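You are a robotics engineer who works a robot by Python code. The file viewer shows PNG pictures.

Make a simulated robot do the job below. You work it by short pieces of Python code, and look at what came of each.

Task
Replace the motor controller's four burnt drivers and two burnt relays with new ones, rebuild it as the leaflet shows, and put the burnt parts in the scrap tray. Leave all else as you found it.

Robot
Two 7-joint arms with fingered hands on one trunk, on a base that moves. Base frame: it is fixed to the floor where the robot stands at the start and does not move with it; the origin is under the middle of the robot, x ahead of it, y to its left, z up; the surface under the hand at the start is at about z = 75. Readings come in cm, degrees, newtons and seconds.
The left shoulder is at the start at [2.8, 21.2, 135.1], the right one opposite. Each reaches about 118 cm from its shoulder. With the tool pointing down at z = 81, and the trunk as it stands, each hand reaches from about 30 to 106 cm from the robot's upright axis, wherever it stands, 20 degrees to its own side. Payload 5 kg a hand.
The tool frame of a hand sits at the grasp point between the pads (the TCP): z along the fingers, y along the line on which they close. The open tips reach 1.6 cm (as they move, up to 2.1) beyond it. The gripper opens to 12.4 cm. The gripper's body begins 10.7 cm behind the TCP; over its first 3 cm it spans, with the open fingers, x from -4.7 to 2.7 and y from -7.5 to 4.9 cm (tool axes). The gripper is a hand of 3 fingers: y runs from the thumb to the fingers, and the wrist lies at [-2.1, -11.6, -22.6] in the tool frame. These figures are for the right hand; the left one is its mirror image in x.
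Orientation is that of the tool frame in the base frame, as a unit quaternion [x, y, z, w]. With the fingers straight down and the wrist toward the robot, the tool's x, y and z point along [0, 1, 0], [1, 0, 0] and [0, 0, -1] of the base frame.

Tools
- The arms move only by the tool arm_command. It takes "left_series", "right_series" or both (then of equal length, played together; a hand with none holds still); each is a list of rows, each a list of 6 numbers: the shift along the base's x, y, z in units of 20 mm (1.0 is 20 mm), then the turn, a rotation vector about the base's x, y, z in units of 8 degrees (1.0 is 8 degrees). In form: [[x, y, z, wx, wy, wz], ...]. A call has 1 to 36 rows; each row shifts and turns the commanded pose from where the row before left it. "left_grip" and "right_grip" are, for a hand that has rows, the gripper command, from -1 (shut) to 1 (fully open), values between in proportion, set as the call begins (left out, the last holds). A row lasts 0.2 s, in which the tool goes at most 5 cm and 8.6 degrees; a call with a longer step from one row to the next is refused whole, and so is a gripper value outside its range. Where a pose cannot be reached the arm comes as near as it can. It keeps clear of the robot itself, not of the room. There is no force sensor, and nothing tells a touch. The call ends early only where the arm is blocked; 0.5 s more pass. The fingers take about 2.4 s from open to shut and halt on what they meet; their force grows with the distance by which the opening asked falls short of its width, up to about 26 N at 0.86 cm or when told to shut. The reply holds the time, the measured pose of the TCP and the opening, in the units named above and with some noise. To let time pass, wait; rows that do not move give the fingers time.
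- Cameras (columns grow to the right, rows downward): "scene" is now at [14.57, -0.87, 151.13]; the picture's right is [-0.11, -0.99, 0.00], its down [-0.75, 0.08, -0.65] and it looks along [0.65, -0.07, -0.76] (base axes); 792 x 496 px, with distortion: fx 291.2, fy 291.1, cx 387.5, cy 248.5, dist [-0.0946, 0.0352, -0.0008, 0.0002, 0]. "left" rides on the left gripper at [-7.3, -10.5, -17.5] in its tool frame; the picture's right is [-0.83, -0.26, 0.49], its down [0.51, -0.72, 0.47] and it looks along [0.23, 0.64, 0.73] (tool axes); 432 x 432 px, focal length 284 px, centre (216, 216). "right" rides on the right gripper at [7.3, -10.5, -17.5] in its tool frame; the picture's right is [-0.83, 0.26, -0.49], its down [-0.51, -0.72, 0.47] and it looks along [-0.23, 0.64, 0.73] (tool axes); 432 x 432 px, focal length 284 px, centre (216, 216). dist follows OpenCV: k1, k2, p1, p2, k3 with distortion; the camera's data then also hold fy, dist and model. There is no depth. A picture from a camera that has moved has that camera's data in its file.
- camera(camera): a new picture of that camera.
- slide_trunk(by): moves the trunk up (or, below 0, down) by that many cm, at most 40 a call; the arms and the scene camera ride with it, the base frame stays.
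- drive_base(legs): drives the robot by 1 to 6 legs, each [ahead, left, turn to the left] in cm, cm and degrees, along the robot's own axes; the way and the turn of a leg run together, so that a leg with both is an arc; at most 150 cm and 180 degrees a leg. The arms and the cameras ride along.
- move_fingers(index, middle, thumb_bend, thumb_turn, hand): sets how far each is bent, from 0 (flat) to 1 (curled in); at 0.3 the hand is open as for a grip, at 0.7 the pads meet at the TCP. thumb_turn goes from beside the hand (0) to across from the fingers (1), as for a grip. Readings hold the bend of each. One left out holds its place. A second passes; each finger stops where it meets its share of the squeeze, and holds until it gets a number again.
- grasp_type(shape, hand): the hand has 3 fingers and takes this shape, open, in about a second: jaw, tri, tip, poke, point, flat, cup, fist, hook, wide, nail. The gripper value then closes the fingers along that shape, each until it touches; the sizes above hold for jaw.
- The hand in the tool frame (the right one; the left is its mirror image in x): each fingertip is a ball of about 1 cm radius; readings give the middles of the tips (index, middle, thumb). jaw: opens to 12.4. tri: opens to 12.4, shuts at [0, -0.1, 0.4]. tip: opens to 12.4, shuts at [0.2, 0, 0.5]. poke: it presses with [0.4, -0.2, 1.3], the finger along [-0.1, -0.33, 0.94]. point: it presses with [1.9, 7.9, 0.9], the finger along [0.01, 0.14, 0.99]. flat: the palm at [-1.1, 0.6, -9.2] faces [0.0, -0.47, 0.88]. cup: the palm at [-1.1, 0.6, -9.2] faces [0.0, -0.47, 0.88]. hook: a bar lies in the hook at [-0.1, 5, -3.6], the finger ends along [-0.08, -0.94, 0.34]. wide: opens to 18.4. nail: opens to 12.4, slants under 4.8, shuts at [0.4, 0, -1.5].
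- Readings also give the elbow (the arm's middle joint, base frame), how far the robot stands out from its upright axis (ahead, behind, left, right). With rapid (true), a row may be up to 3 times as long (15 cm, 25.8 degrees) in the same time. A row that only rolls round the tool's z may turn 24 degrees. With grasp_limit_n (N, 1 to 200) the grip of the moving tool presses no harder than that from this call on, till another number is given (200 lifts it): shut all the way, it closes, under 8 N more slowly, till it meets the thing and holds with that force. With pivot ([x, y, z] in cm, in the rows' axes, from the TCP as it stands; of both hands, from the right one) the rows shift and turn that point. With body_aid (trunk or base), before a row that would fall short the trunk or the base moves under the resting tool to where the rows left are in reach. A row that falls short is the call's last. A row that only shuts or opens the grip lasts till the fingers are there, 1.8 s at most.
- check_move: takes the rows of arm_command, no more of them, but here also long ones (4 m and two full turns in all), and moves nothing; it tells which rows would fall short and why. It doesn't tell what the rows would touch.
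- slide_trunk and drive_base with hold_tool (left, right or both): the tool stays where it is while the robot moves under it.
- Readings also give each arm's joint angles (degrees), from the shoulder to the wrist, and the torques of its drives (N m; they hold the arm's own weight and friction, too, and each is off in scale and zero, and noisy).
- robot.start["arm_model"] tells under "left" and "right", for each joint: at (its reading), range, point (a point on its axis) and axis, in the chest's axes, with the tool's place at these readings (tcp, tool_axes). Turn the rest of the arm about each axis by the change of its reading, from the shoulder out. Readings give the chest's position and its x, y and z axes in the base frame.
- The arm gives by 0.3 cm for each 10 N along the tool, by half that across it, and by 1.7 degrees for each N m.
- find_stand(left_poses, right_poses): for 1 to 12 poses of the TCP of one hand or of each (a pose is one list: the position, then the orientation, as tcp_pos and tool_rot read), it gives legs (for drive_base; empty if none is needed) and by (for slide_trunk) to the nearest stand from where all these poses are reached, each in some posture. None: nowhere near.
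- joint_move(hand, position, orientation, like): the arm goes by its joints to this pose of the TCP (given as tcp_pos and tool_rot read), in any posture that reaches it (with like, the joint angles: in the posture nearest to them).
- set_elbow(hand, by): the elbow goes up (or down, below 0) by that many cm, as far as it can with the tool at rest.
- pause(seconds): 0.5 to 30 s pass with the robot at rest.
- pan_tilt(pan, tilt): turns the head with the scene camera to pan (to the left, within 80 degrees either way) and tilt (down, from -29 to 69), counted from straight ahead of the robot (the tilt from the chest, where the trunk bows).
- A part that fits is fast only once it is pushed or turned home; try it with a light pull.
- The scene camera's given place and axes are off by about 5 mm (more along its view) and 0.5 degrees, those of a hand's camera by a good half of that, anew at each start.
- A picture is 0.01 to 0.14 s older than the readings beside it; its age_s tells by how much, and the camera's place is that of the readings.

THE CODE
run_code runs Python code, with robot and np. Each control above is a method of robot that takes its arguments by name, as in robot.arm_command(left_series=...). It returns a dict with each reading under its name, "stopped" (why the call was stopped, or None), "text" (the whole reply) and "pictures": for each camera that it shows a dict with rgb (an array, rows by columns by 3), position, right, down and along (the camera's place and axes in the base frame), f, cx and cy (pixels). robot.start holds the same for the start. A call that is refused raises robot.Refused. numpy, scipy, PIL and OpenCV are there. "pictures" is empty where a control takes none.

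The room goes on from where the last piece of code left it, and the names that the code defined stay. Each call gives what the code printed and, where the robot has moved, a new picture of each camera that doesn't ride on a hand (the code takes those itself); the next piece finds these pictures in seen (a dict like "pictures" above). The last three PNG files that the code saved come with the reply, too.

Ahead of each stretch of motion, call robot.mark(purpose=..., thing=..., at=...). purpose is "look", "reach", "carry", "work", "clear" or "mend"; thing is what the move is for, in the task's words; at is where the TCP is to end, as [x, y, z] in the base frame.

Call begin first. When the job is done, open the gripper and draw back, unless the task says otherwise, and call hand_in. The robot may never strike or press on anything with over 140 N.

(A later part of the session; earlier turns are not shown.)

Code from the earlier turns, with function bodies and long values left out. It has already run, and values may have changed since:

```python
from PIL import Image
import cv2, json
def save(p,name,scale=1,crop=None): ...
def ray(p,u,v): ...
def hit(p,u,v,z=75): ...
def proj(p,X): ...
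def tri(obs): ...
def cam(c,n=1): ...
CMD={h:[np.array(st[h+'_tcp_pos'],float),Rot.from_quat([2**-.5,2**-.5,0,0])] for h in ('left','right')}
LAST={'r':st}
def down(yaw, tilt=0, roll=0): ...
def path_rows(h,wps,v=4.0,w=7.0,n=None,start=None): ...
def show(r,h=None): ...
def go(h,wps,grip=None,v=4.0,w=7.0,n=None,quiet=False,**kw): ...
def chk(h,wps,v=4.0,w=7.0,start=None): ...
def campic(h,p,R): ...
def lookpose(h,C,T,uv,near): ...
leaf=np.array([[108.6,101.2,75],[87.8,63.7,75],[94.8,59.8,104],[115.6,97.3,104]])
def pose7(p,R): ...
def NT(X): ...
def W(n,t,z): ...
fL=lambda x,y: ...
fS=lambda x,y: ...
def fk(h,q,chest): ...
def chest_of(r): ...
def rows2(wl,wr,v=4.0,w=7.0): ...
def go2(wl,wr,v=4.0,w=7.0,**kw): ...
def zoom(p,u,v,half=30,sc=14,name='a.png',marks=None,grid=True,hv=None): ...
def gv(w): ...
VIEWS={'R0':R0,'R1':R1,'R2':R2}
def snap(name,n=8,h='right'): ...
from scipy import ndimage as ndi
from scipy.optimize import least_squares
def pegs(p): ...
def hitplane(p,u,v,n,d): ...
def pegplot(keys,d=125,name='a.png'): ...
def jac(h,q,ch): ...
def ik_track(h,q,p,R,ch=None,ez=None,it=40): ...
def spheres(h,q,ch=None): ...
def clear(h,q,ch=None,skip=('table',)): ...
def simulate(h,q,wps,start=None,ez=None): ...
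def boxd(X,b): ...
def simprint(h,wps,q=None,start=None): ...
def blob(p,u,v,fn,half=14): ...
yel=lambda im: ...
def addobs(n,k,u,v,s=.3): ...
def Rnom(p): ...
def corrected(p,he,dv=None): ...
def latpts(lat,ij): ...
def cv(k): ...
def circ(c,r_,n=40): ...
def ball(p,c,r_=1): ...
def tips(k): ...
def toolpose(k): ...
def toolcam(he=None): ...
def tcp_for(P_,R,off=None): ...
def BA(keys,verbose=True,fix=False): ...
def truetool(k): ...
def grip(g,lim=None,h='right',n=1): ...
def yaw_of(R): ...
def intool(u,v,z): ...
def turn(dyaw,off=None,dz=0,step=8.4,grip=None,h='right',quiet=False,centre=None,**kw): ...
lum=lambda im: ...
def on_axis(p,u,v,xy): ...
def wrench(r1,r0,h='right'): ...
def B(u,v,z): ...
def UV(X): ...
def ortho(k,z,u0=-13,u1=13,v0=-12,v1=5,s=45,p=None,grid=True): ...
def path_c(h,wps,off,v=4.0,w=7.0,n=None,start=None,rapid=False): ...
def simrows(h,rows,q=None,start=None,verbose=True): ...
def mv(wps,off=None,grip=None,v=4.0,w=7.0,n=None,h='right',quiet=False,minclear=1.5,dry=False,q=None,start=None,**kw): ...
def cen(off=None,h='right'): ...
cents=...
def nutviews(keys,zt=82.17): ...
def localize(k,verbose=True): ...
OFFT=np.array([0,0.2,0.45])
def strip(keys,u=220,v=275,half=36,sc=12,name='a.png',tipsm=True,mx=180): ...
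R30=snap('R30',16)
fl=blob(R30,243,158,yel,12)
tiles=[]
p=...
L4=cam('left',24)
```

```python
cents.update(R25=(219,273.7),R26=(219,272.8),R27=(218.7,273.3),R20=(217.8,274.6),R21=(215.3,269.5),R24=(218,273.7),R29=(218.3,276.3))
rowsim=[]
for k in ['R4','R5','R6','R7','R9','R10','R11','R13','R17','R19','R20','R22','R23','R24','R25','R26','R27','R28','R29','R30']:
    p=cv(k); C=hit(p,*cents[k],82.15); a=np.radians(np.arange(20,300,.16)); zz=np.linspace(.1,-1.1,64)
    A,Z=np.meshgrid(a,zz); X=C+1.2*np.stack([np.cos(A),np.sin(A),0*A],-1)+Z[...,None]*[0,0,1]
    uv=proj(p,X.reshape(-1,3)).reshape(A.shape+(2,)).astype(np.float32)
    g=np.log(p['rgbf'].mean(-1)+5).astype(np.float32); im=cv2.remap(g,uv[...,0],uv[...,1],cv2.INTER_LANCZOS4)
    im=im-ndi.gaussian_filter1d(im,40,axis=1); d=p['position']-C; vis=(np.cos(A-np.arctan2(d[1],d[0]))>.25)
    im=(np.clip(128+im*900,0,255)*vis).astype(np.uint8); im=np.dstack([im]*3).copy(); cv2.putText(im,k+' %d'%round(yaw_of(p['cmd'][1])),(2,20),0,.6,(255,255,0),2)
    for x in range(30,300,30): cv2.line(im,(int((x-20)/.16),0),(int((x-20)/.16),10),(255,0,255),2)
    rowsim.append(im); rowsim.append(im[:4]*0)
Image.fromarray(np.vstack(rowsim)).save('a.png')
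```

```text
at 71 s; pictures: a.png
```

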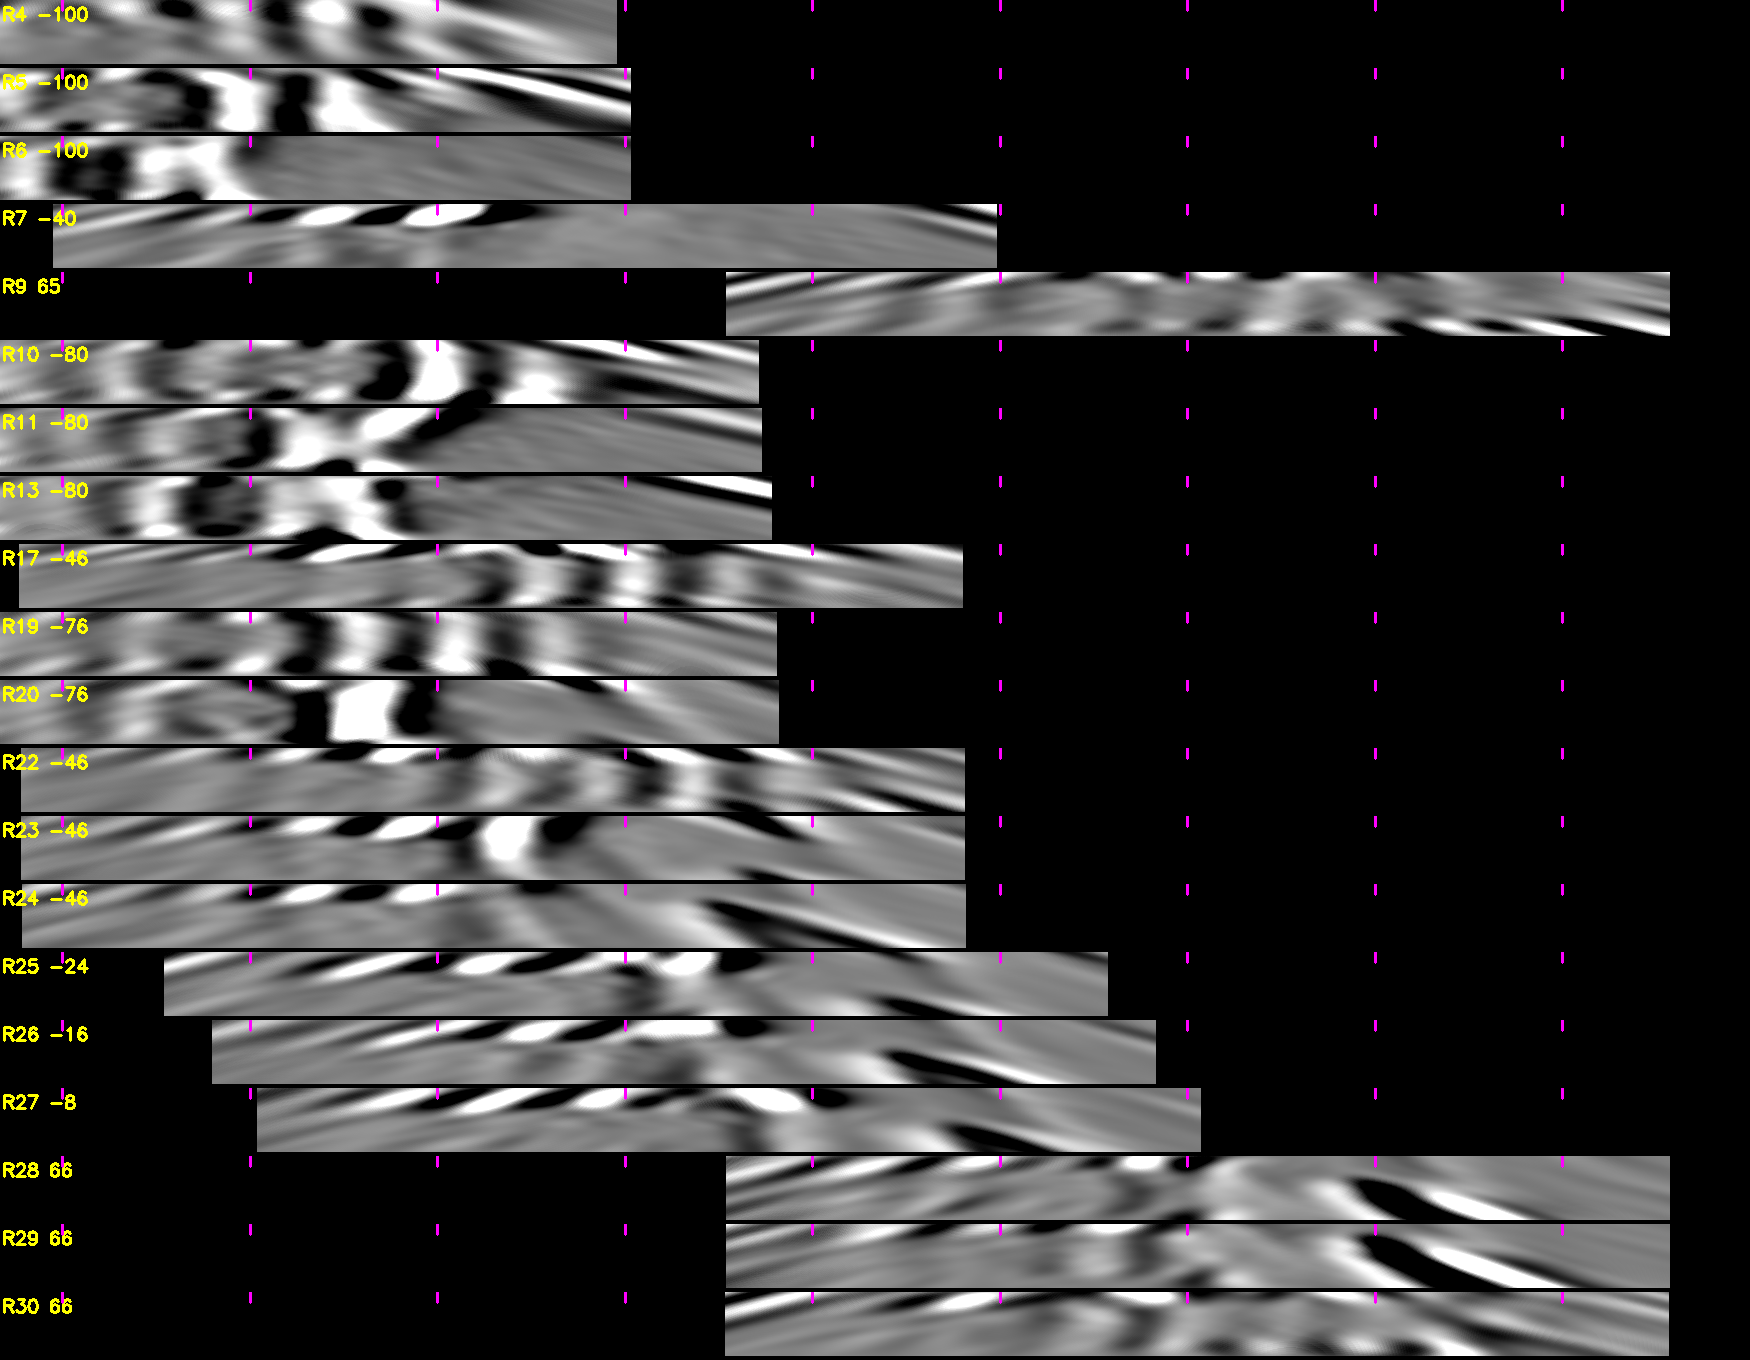

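```python
for k in ('R22','R23','R24'):
    p=cv(k); b=blob(p,144.5,271,yel,18); b2=blob(p,8,260,yel,18); print(k,np.round(b,2),hit(p,*b,81.67).round(2),hit(p,*cents[k],82.15).round(2),on_axis(p,*b,(112.73,-12.75)).round(2), on_axis(p,*cents[k],(110.58,-18.0)).round(2))
for k in ('R28','R29','R30'):
    p=cv(k); print(k,on_axis(p,*cents[k],(110.58,-18.0)).round(2))
print(wrench(VIEWS['R24']['r'],VIEWS['R23']['r']))
Image.fromarray(np.vstack([ortho(k,76.2,-6,13,-12,0,45) for k in ('R23','R24')])).save('a.png')
```

```text
R22 [144.16 271.02] [112.73 -12.75  81.67] [110.66 -17.99  82.15] [112.73 -12.75  81.67] [110.66 -17.99  82.16]
R23 [143.8  271.33] [112.73 -12.76  81.67] [110.66 -18.06  82.15] [112.73 -12.75  81.69] [110.65 -17.99  82.25]
R24 [142.6  270.83] [112.74 -12.76  81.67] [110.68 -18.05  82.15] [112.73 -12.75  81.69] [110.67 -17.99  82.24]
R28 [110.6  -18.04  82.18]
R29 [110.57 -17.98  82.13]
R30 [110.57 -17.99  82.14]
(array([ 1.8 , -0.59, 10.8 ,  0.13,  0.35,  0.12]), array([4.74, 1.77, 2.04, 0.52, 1.  , 0.42]))
at 71 s; pictures: a.png
```

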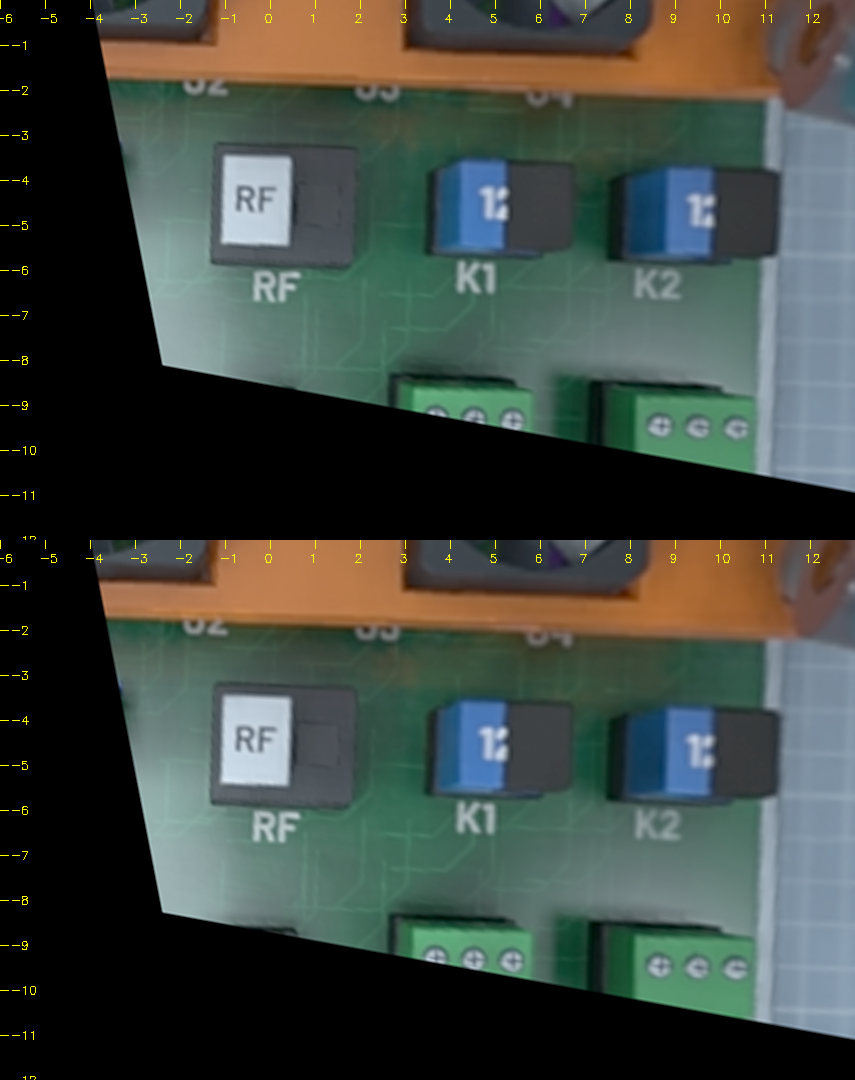

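```python
c=np.array([110.60,-18.0,0])-[.12,.08,0]
robot.mark(purpose='reach',thing='right nut of the fan bridge',at=tcp_for(c+[0,0,81.8],down(-70),OFFT).tolist())
r=mv([(c+[0,0,82.85],down(-55)),(c+[0,0,81.78],down(-70))],off=OFFT,w=12,v=.5)
snap('R31'); localize('R31')
r=grip(gv(1.1),26); print(r['right_joint torques'])
snap('R32')
robot.mark(purpose='work',thing='right nut of the fan bridge',at=(CMD['right'][0]+[0,0,1.3]).tolist())
r=mv([(cen(OFFT)+[0,0,1.3],None)],off=OFFT,n=1); print(r['right_fingertips'])
snap('R33'); localize('R33'); print(wrench(VIEWS['R33']['r'],VIEWS['R32']['r']))
strip(['R31','R32','R33'],212,273,36,9,tipsm=False)
```

```text
sim rows 14 min clear (3.4, 'book', 0) at 13 ikerr 0.01 limit margin [108.  63.  92.  54.  66.  24.  78.] end q [ 55.  40. -47.  77.  18. -91.  94.] elbow [ 66.8   2.8 108.2]
right t 74.4 tcp [110.59, -17.84, 82.39] err [0.18 0.05 0.16] [ 0.3 -0.2  0. ] w 3.13 elbow [63.07, -23.18, 108.52] q [55.4, 39.9, -47.2, 76.8, 17.9, -90.7, 93.9]
   tips [1.2, 2.58, 0.49] [0.0, -2.69, 0.39] tq [31.02, 15.01, 14.42, 7.5, -0.85, -0.64, 0.33]
R31 pegs 55 rms 0.2 dv [-0.03  0.12  0.05 -0.02  0.08 -0.  ] true [110.57 -17.76  82.43] true-cmd [0.16 0.14 0.2 ] [ 0.29 -0.1  -0.02]
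grip 75.9 1.21 [[1.24, 1.46, 0.37], [-1.31, 1.37, 0.37], [0.05, -1.34, 0.3]] [110.48, -17.76, 82.51] None
[30.14, 17.55, 13.64, 6.13, -1.03, -0.84, 0.38]
sim rows 1 min clear (4.3, 'book', 0) at 0 ikerr 0.0 limit margin [114.  63. 100.  66. 146.  23.  78.] end q [ 56.  40. -47.  78.  18. -92.  94.] elbow [ 67.    2.5 108.6]
right t 76.7 tcp [110.42, -17.8, 83.51] err [ 0.01  0.09 -0.02] [0.1 0.  0.3] w 1.06 elbow [63.25, -23.24, 108.84] q [56.2, 40.6, -48.0, 77.8, 18.7, -91.7, 94.0]
   tips [1.19, 1.34, 0.39] [0.02, -1.32, 0.34] tq [32.35, 14.75, 15.6, 7.87, -0.81, -0.23, 0.23]
[[1.19, 1.34, 0.39], [-1.25, 1.45, 0.53], [0.02, -1.32, 0.34]]
R33 pegs 58 rms 0.21 dv [ 0.13  0.03  0.02 -0.08  0.06 -0.06] true [110.55 -17.86  83.53] true-cmd [0.14 0.03 0.  ] [0.05 0.06 0.07]
(array([3.18, 2.34, 2.64, 0.14, 0.61, 0.02]), array([4.94, 1.72, 2.01, 0.53, 1.06, 0.54]))
zoom origin 176 237 scale 9
zoom origin 176 237 scale 9
zoom origin 176 237 scale 9
at 77 s; pictures: scene, a.png
```

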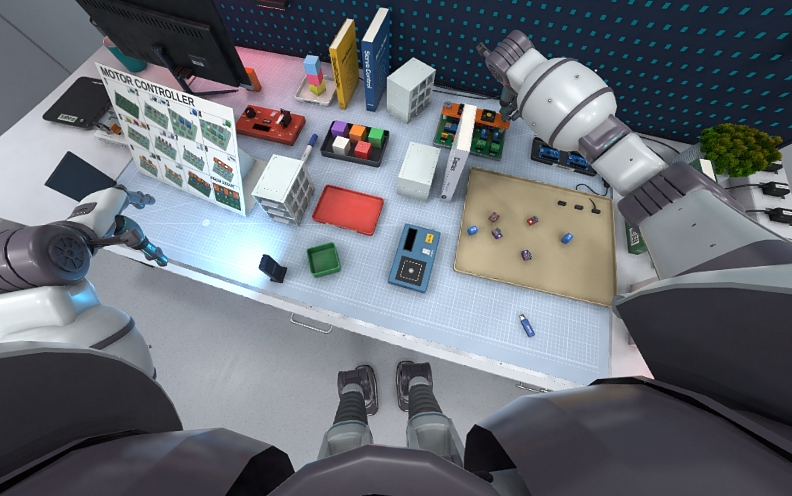

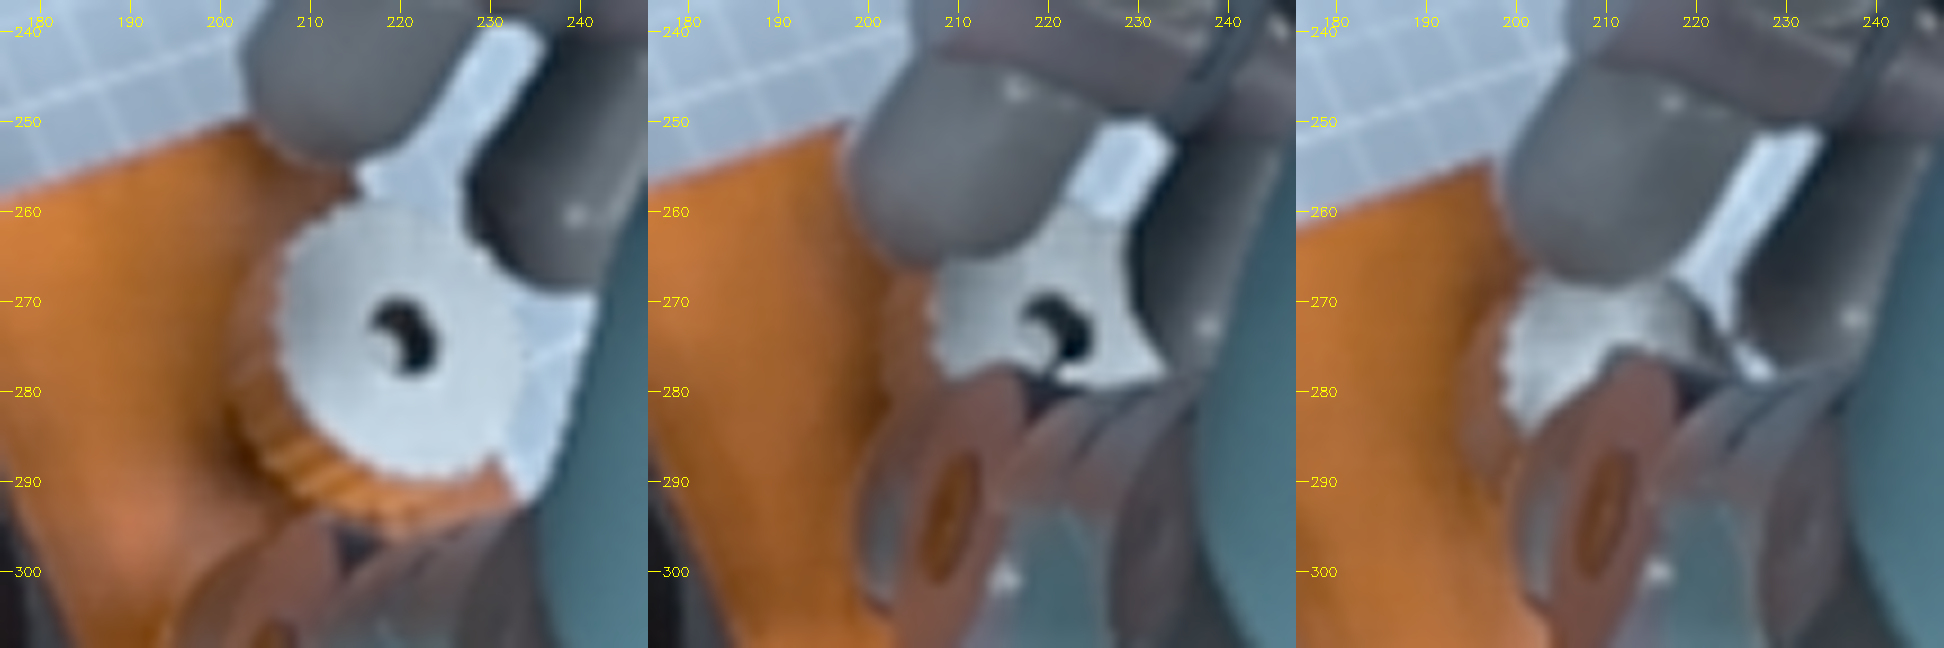

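```python
robot.mark(purpose='mend',thing='right nut of the fan bridge',at=tcp_for(c+[0,0,81.65],down(-70),OFFT).tolist())
r=grip(gv(3.1))
r=mv([(c+[-.03,-.05,81.72],down(-70))],off=OFFT,v=.6)
snap('R34'); localize('R34')
r=mv([(cen(OFFT)+[0,0,-.15],None)],off=OFFT,grip=gv(1.5),n=5,grasp_limit_n=20); print(r['right_fingertips'])
snap('R35'); localize('R35')
robot.mark(purpose='work',thing='right nut of the fan bridge',at=(CMD['right'][0]+[0,0,1]).tolist())
r=turn(67,OFFT,dz=.85); print(r['right_fingertips'])
snap('R36'); localize('R36')
strip(['R34','R35','R36'],212,273,36,9,tipsm=False)
```

```text
grip 77.8 2.99 [[1.24, 2.54, 0.43], [-1.22, 2.63, 0.51], [-0.01, -2.6, 0.43]] [110.49, -17.84, 83.51] None
sim rows 3 min clear (3.4, 'book', 0) at 2 ikerr 0.0 limit margin [114.  63.  99.  66. 145.  24.  78.] end q [ 56.  40. -48.  77.  18. -91.  94.] elbow [ 67.    2.6 108.5]
right t 78.8 tcp [110.46, -17.87, 82.44] err [0.08 0.07 0.27] [ 0.2 -0.1  0.3] w 3.03 elbow [62.9, -23.1, 108.45] q [55.8, 40.1, -47.9, 76.6, 18.4, -90.5, 94.0]
   tips [1.24, 2.54, 0.43] [-0.03, -2.65, 0.42] tq [28.97, 16.23, 13.04, 6.78, -0.62, -0.54, 0.29]
R34 pegs 53 rms 0.14 dv [ 0.02 -0.03 -0.15 -0.03  0.11 -0.13] true [110.52 -17.84  82.4 ] true-cmd [0.14 0.1  0.23] [0.3  0.08 0.12]
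sim rows 5 min clear (3.3, 'book', 0) at 0 ikerr 0.0 limit margin [114.  63.  99.  67. 146.  24.  78.] end q [ 56.  40. -48.  77.  18. -91.  94.] elbow [ 66.9   2.7 108.4]
right t 80.7 tcp [110.2, -17.82, 82.36] err [-0.18  0.12  0.34] [-0.1 -0.   0.3] w 1.46 elbow [63.13, -23.04, 108.33] q [55.6, 40.1, -48.0, 76.9, 18.1, -90.6, 94.3]
   tips [1.33, 1.75, 0.39] [-0.05, -1.27, 0.28] tq [29.5, 15.06, 13.62, 5.76, -1.03, 0.92, 0.51]
[[1.33, 1.75, 0.39], [-1.37, 1.0, 0.18], [-0.05, -1.27, 0.28]]
R35 pegs 54 rms 0.23 dv [-0.01  0.1  -0.07 -0.04  0.09 -0.13] true [110.26 -17.76  82.33] true-cmd [-0.12  0.18  0.31] [-0.01  0.01  0.12]
right t 82.9 tcp [110.34, -18.16, 82.75] err [ 0.09 -0.04 -0.12] [-0.4  0.3  0.1] w 1.16 elbow [57.15, -31.63, 114.47] q [55.8, 54.9, -55.1, 81.5, 46.6, -47.5, 32.1]
   tips [1.11, 1.79, 0.49] [-0.04, -1.84, 0.43] tq [32.06, 21.59, 20.01, 7.95, -0.34, 1.04, 0.61]
[[1.11, 1.79, 0.49], [-1.29, 1.51, 0.46], [-0.04, -1.84, 0.43]]
R36 pegs 21 rms 0.59 dv [-0.05 -0.13 -0.07 -0.02  0.06 -0.16] true [110.38 -18.25  82.73] true-cmd [ 0.13 -0.13 -0.14] [-0.36  0.45  0.05]
zoom origin 176 237 scale 9
zoom origin 176 237 scale 9
zoom origin 176 237 scale 9
at 83 s; pictures: scene, a.png
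```

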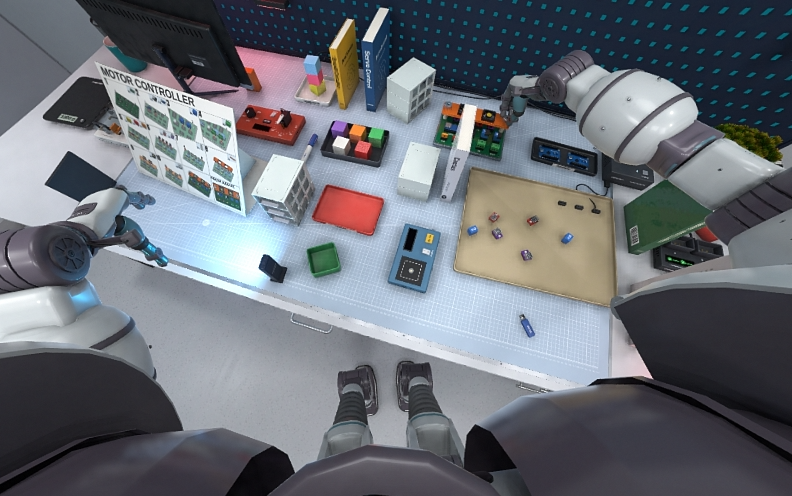

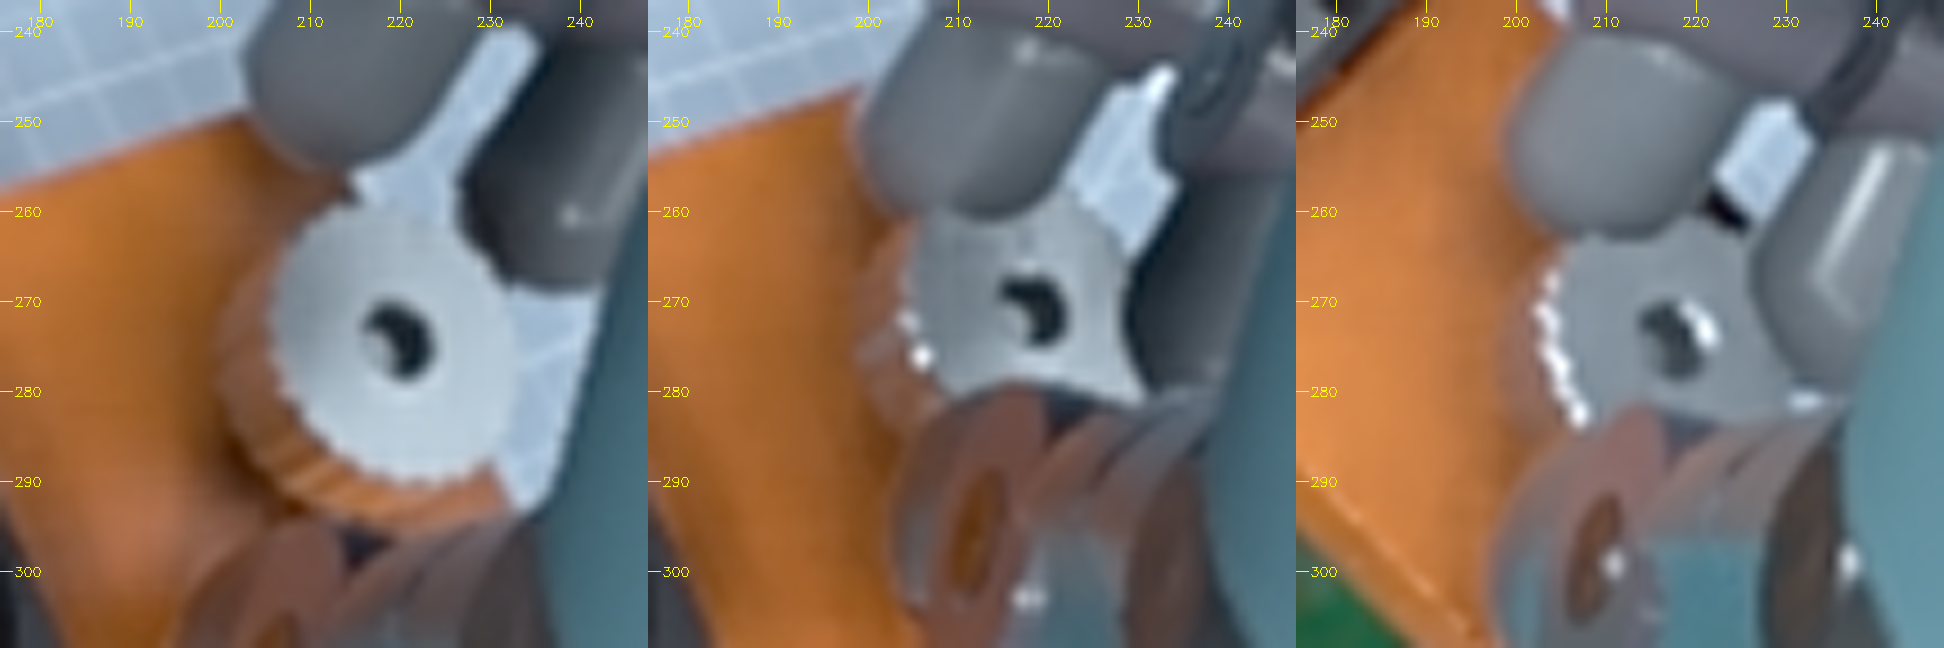

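```python
cents.update(R34=(219.3,274.3),R35=(218,270.7),R36=(217.6,274.2),R31=(220.2,274))
for k in ('R31','R34','R35','R36'):
    p=cv(k); 
    try: b=blob(p,*proj(p,(112.73,-12.75,81.67)),yel,20); fh=hit(p,*b,81.67).round(2)
    except Exception as e: fh=None
    print(k,'fan',fh,'nut at 82.15',hit(p,*cents[k],82.15).round(2),'on axis',on_axis(p,*cents[k],(110.6,-17.99)).round(2))
save(VIEWS['R36'],'a.png',2.5)
```

```text
R31 fan [112.74 -12.76  81.67] nut at 82.15 [110.69 -18.02  82.15] on axis [110.7  -18.02  82.16]
R34 fan [112.77 -12.76  81.67] nut at 82.15 [110.69 -18.01  82.15] on axis [110.69 -18.01  82.14]
R35 fan [112.79 -12.78  81.67] nut at 82.15 [110.7  -18.03  82.15] on axis [110.7  -18.01  82.17]
R36 fan [112.82 -12.89  81.67] nut at 82.15 [110.74 -18.17  82.15] on axis [110.57 -18.03  82.45]
at 83 s; pictures: a.png
```

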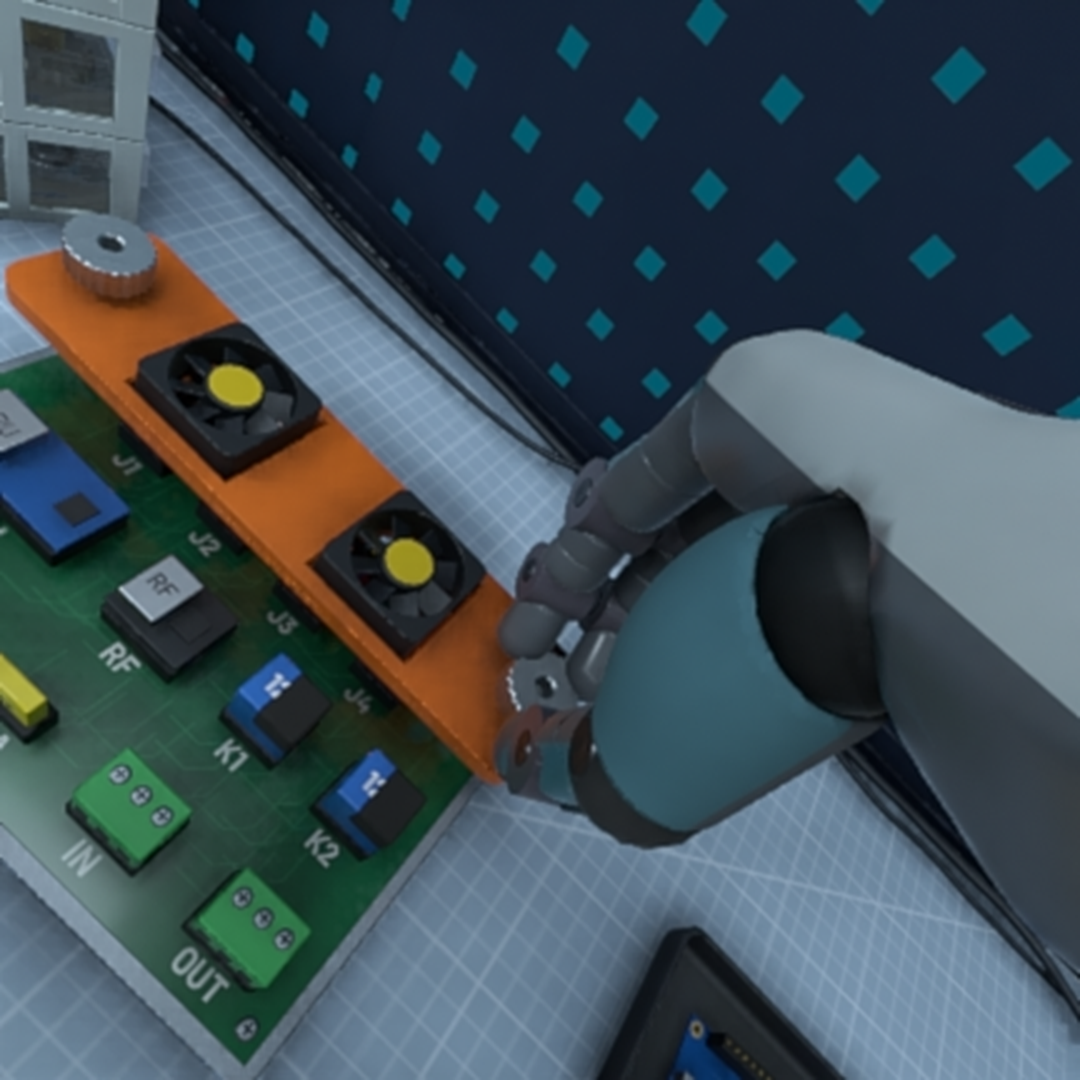

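```python
r=turn(70,OFFT,dz=-.2); print(r['right_fingertips'])
r=mv([(cen(OFFT)*[1,1,0]+[0,0,82.85],None)],off=OFFT,grip=gv(3.1),n=4,quiet=True)
snap('R37',16); localize('R37')
c=np.array([110.62,-18.0,0])-[.12,.1,0]
r=mv([(c+[0,0,82.85],down(-55)),(c+[0,0,81.78],down(-70))],off=OFFT,w=12,v=.5)
snap('R38',16); localize('R38')
strip(['R30','R37','R31','R38'],217,276,24,10,tipsm=False,mx=220)
```

```text
right t 85.3 tcp [110.59, -18.17, 82.55] err [ 0.22  0.14 -0.12] [-0.2 -0.4  0.2] w 1.3 elbow [64.45, -26.32, 114.26] q [64.7, 45.4, -52.2, 51.9, 101.1, -68.0, -78.0]
   tips [1.32, 1.76, 0.51] [0.11, -1.88, 0.43] tq [32.07, 18.32, 13.01, 6.67, 1.5, -1.6, 0.5]
[[1.32, 1.76, 0.51], [-1.29, 1.55, 0.59], [0.11, -1.88, 0.43]]
R37 pegs 19 rms 0.43 dv [-0.04  0.1  -0.07 -0.01  0.02 -0.15] true [110.39 -18.22  83.27] true-cmd [ 0.01  0.09 -0.03] [-0.21  0.01  0.03]
sim rows 14 min clear (3.4, 'book', 0) at 13 ikerr 0.0 limit margin [107.  64.  89.  54.  64.  25.  77.] end q [ 57.  41. -50.  77.  20. -90.  95.] elbow [ 67.3   2.4 109.1]
right t 89.9 tcp [110.65, -17.84, 82.36] err [0.22 0.07 0.13] [ 0.4 -0.2  0.3] w 3.21 elbow [63.28, -23.55, 109.33] q [57.5, 41.2, -50.9, 76.9, 20.3, -90.0, 95.7]
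   tips [1.3, 2.44, 0.51] [0.0, -2.55, 0.31] tq [30.64, 16.23, 14.0, 6.38, -0.72, -0.56, 0.29]
R38 pegs 54 rms 0.16 dv [ 0.07  0.04  0.05 -0.12  0.1  -0.21] true [110.57 -17.85  82.37] true-cmd [0.14 0.06 0.14] [ 0.26 -0.08  0.09]
zoom origin 193 252 scale 10
zoom origin 193 252 scale 10
zoom origin 193 252 scale 10
zoom origin 193 252 scale 10
at 90 s; pictures: scene, a.png
```

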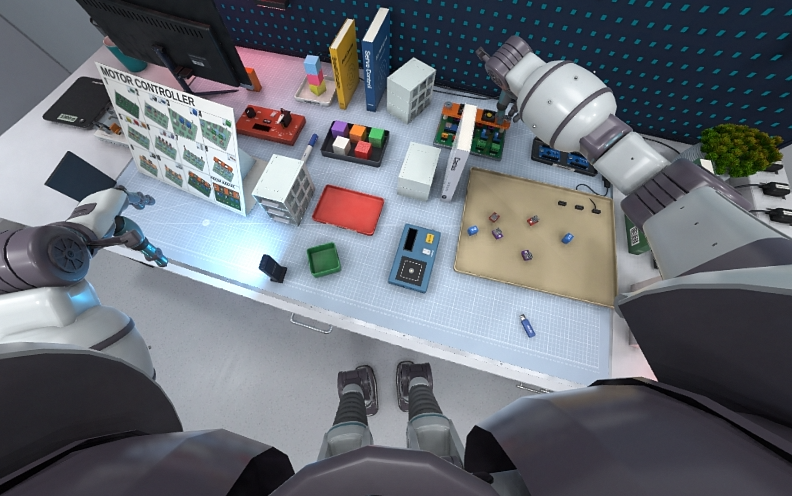

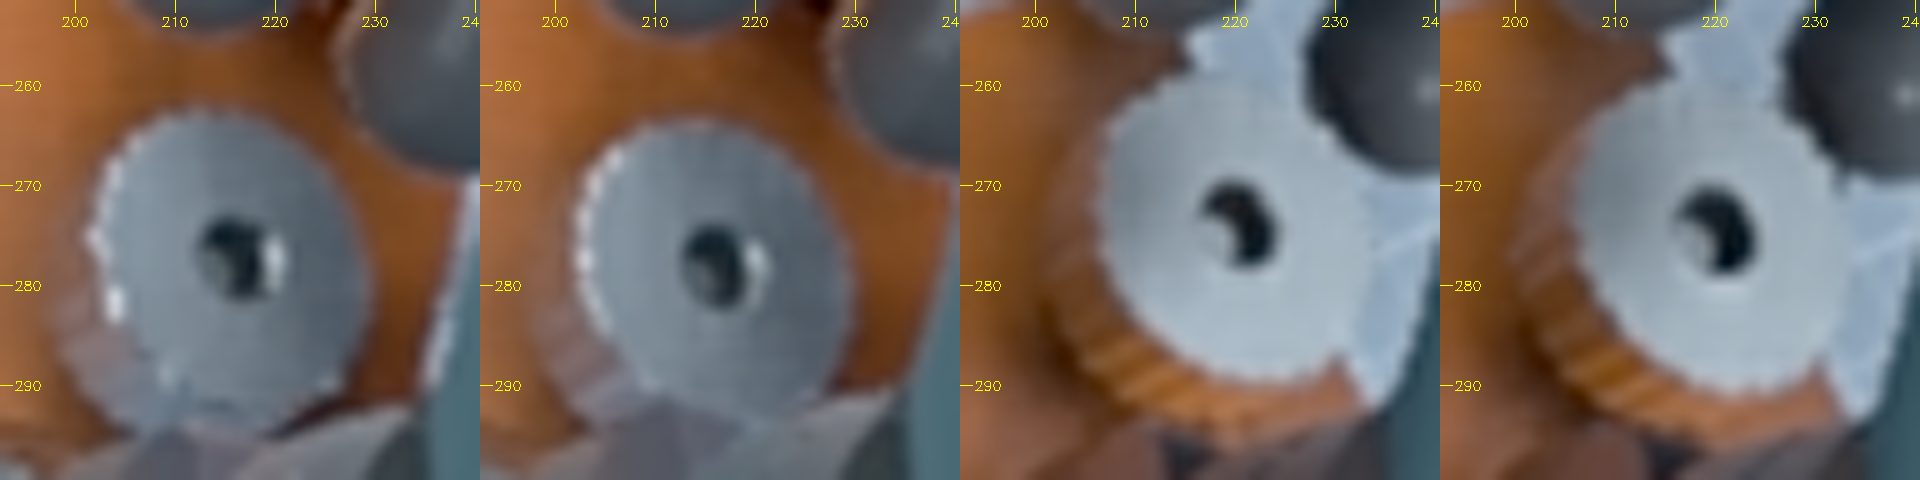

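```python
def patch(k,C,half=1.6,s=40):
    p=cv(k); g=np.arange(-half,half,1/s);U,V=np.meshgrid(g,g); X=np.array(C)+U[...,None]*np.array([1,0,0])+V[...,None]*np.array([0,1,0])
    uv=proj(p,X.reshape(-1,3)).reshape(U.shape+(2,)).astype(np.float32)
    return cv2.remap(p['rgbf'],uv[...,0],uv[...,1],cv2.INTER_CUBIC),U,V
def shift(k0,k1,C,mfn,half=1.6,chan=lambda im:im.mean(-1)):
    a,U,V=patch(k0,C,half); m=mfn(U,V); A=chan(a)[m]; A=(A-A.mean())/A.std()
    def f(d):
        b=chan(patch(k1,np.array(C)+[d[0],d[1],0],half)[0])[m]; return (b-b.mean())/b.std()-A
    s=least_squares(f,[0.,0.],diff_step=None,x_scale=.05,jac=lambda d:np.stack([(f(d+e)-f(d-e))/.04 for e in (np.array([.02,0]),np.array([0,.02]))],1)); return s.x.round(3),round(float(np.sqrt((s.fun**2).mean())),2)
for k0,k1 in (('R31','R38'),('R34','R38'),('R31','R34'),('R19','R38'),('R30','R37')):
    Cn=hit(cv(k0),*cents[k0],82.15); d=Cn-cv(k0)['position']; e=d[:2]/-d[2]
    sn=shift(k0,k1,Cn,lambda U,V:np.hypot(U,V)<.6); sr=shift(k0,k1,Cn,lambda U,V:(np.hypot(U,V)<1.4)&(np.hypot(U,V)>1.0),chan=lambda im:im[...,0]-im[...,2])
    Cf=(112.74,-12.76,81.67) if k0!='R30' else (115.38,-5.16,81.72)
    sf=shift(k0,k1,Cf,lambda U,V:np.hypot(U,V)<1.15,chan=yel)
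    print(k0,k1,'hole',sn,'rim',sr,'fan',sf,'rise',((sn[0]-sf[0])@e/(e@e)).round(3),((sr[0]-sf[0])@e/(e@e)).round(3))
```

```text
R31 R38 hole (array([-0.008, -0.002]), 0.13) rim (array([-0.016,  0.007]), 0.11) fan (array([ 0.046, -0.009]), 0.04) rise 0.01 0.001
R34 R38 hole (array([ 0.011, -0.001]), 0.13) rim (array([0.006, 0.005]), 0.13) fan (array([ 0.02 , -0.013]), 0.03) rise -0.013 -0.019
R31 R34 hole (array([-0.017, -0.001]), 0.16) rim (array([-0.021,  0.003]), 0.13) fan (array([0.026, 0.004]), 0.04) rise 0.022 0.018
R19 R38 hole (array([ 0.114, -0.01 ]), 0.17) rim (array([ 0.117, -0.001]), 0.13) fan (array([ 0.047, -0.027]), 0.05) rise -0.056 -0.069
R30 R37 hole (array([-0.013, -0.004]), 0.22) rim (array([ 0.008, -0.025]), 0.2) fan (array([-0.024,  0.037]), 0.23) rise -0.017 -0.007
at 90 s; pictures: none, as the robot has not moved
```

```python
robot.mark(purpose='work',thing='right nut of the fan bridge',at=(CMD['right'][0]+[0,0,1.5]).tolist())
r0=LAST['r']
r=mv([(cen(OFFT)+[0,-.03,-.1],None)],off=OFFT,grip=gv(1.35),n=4,grasp_limit_n=26); print(r['right_fingertips'])
r=mv([(cen(OFFT)+[0,0,-.3],None)],off=OFFT,n=2); print(r['right_fingertips'])
snap('R39')
ks=['R39']
for i,dz in enumerate((1.1,.35,.35)):
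    r=mv([(cen(OFFT)+[0,0,dz],None)],off=OFFT,n=1,quiet=True); k='R4%d'%i; snap(k); ks.append(k)
    e=r['right_tcp_pos'][2]-CMD['right'][0][2]; Fz=wrench(r,r0)[0][2]
    print(k,r['right_tcp_pos'],round(e,2),'F',wrench(r,r0)[0][:3],r['right_grip_width'],r['right_fingertips'])
    if i>0 and Fz<6: break
strip(ks,212,273,30,8,tipsm=False)
```

```text
sim rows 4 min clear (3.3, 'book', 0) at 2 ikerr 0.0 limit margin [113.  64.  96.  67. 144.  25.  76.] end q [ 57.  41. -51.  77.  20. -90.  96.] elbow [ 67.5   2.3 109.4]
right t 91.2 tcp [110.51, -17.82, 82.3] err [0.08 0.12 0.17] [0.2 0.  0.4] w 1.59 elbow [63.53, -23.68, 109.16] q [57.4, 41.2, -51.0, 77.0, 20.3, -90.1, 95.7]
   tips [1.17, 1.49, 0.4] [0.04, -1.5, 0.2] tq [29.5, 15.95, 14.04, 4.73, -0.96, -0.54, 0.31]
[[1.17, 1.49, 0.4], [-1.32, 1.23, 0.37], [0.04, -1.5, 0.2]]
sim rows 2 min clear (3.1, 'book', 0) at 1 ikerr 0.0 limit margin [113.  64.  96.  67. 144.  25.  76.] end q [ 57.  41. -51.  76.  20. -90.  96.] elbow [ 67.4   2.4 109.3]
right t 92.1 tcp [110.5, -18.04, 82.43] err [ 0.07 -0.1   0.6 ] [-0.1 -0.1  0.3] w 1.37 elbow [63.47, -23.69, 109.02] q [57.3, 41.3, -50.9, 76.9, 20.1, -90.1, 95.8]
   tips [1.3, 1.65, 0.5] [-0.09, -1.94, 0.21] tq [25.22, 11.09, 10.97, 6.1, 0.57, 0.65, 0.24]
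[[1.3, 1.65, 0.5], [-1.19, 1.32, 0.47], [-0.09, -1.94, 0.21]]
R40 [110.57, -18.05, 82.91] -0.02 F [-2.8   1.97  5.31] 1.17 [[1.17, 1.5, 0.52], [-1.22, 1.58, 0.51], [0.04, -1.88, 0.47]]
R41 [110.56, -17.93, 83.25] -0.03 F [-3.82  2.56  5.9 ] 1.1 [[1.19, 1.44, 0.51], [-1.17, 1.44, 0.54], [0.04, -1.88, 0.47]]
zoom origin 182 243 scale 8
zoom origin 182 243 scale 8
zoom origin 182 243 scale 8
at 93 s; pictures: scene, a.png
```

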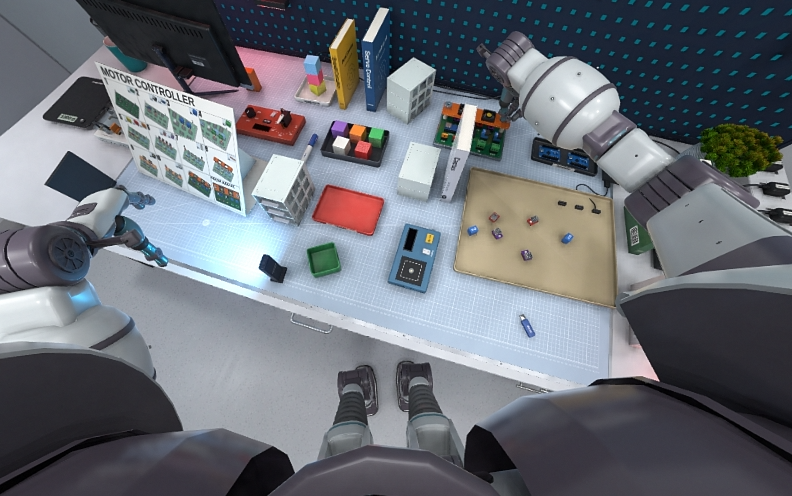

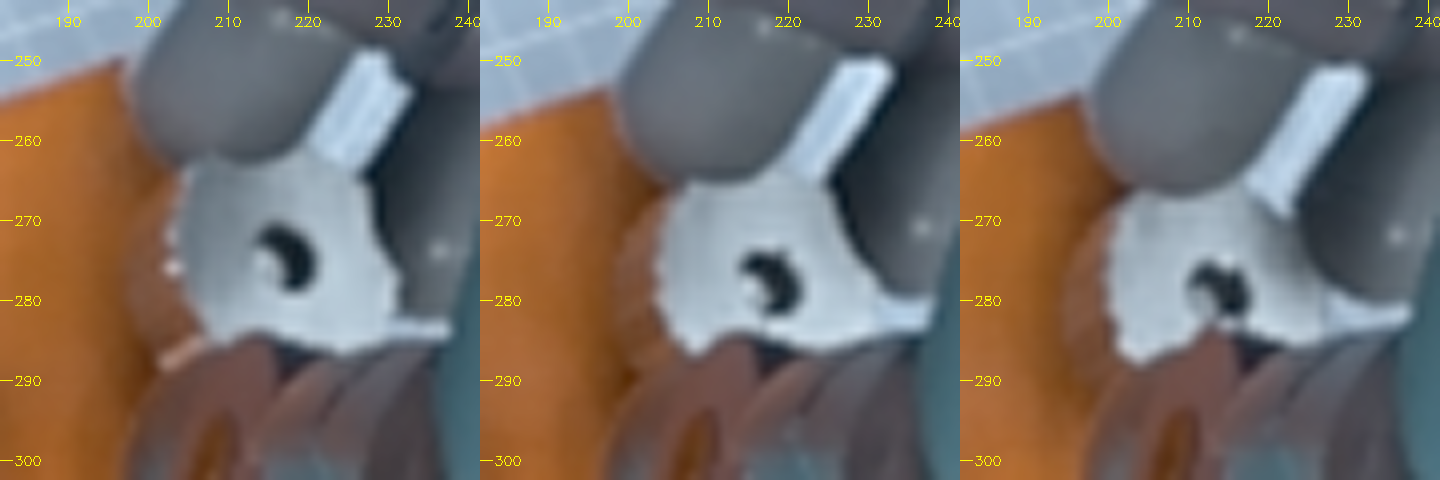

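```python
cents.update(R38=(220.1,274.6),R37=(216,278.3))
def unwrap(keys,a0=20,a1=300):
    rowsim=[]
    for k in keys:
        p=cv(k); C=hit(p,*cents[k],82.15); a=np.radians(np.arange(a0,a1,.16)); zz=np.linspace(.1,-1.1,84)
        A,Z=np.meshgrid(a,zz); X=C+1.2*np.stack([np.cos(A),np.sin(A),0*A],-1)+Z[...,None]*[0,0,1]
        uv=proj(p,X.reshape(-1,3)).reshape(A.shape+(2,)).astype(np.float32)
        g=np.log(p['rgbf'].mean(-1)+5).astype(np.float32); im=cv2.remap(g,uv[...,0],uv[...,1],cv2.INTER_LANCZOS4)
        im=im-ndi.gaussian_filter1d(im,40,axis=1); d=p['position']-C; av=np.arctan2(d[1],d[0]); vis=(np.cos(A-av)>.25)
        w=(np.cos(A-av)>.75)&(Z<-.25)&(Z>-.8); ph=(im*np.exp(24j*A)*w).sum()/w.sum(); print(k,round(np.degrees(np.angle(ph))/24%15,1),round(abs(ph),4))
        im=(np.clip(128+im*1200,0,255)*vis).astype(np.uint8); im=np.dstack([im]*3).copy(); cv2.putText(im,k,(2,20),0,.6,(255,255,0),2)
        for x in range(30,300,15): cv2.line(im,(int((x-a0)/.16),0),(int((x-a0)/.16),14),(255,0,255),2)
        rowsim.append(im); rowsim.append(im[:4]*0)
    Image.fromarray(np.vstack(rowsim)).save('a.png')
unwrap(['R4','R5','R10','R17','R18','R19','R22','R31','R34','R38','R9','R30','R37'])
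```

```text
R4 12.8 0.0246
R5 14.1 0.0315
R10 14.9 0.02
R17 1.6 0.0276
R18 2.5 0.0157
R19 2.4 0.0314
R22 10.6 0.0261
R31 0.8 0.0238
R34 12.7 0.0238
R38 2.0 0.0223
R9 13.3 0.009
R30 15.0 0.0112
R37 1.5 0.0145
at 93 s; pictures: a.png
```

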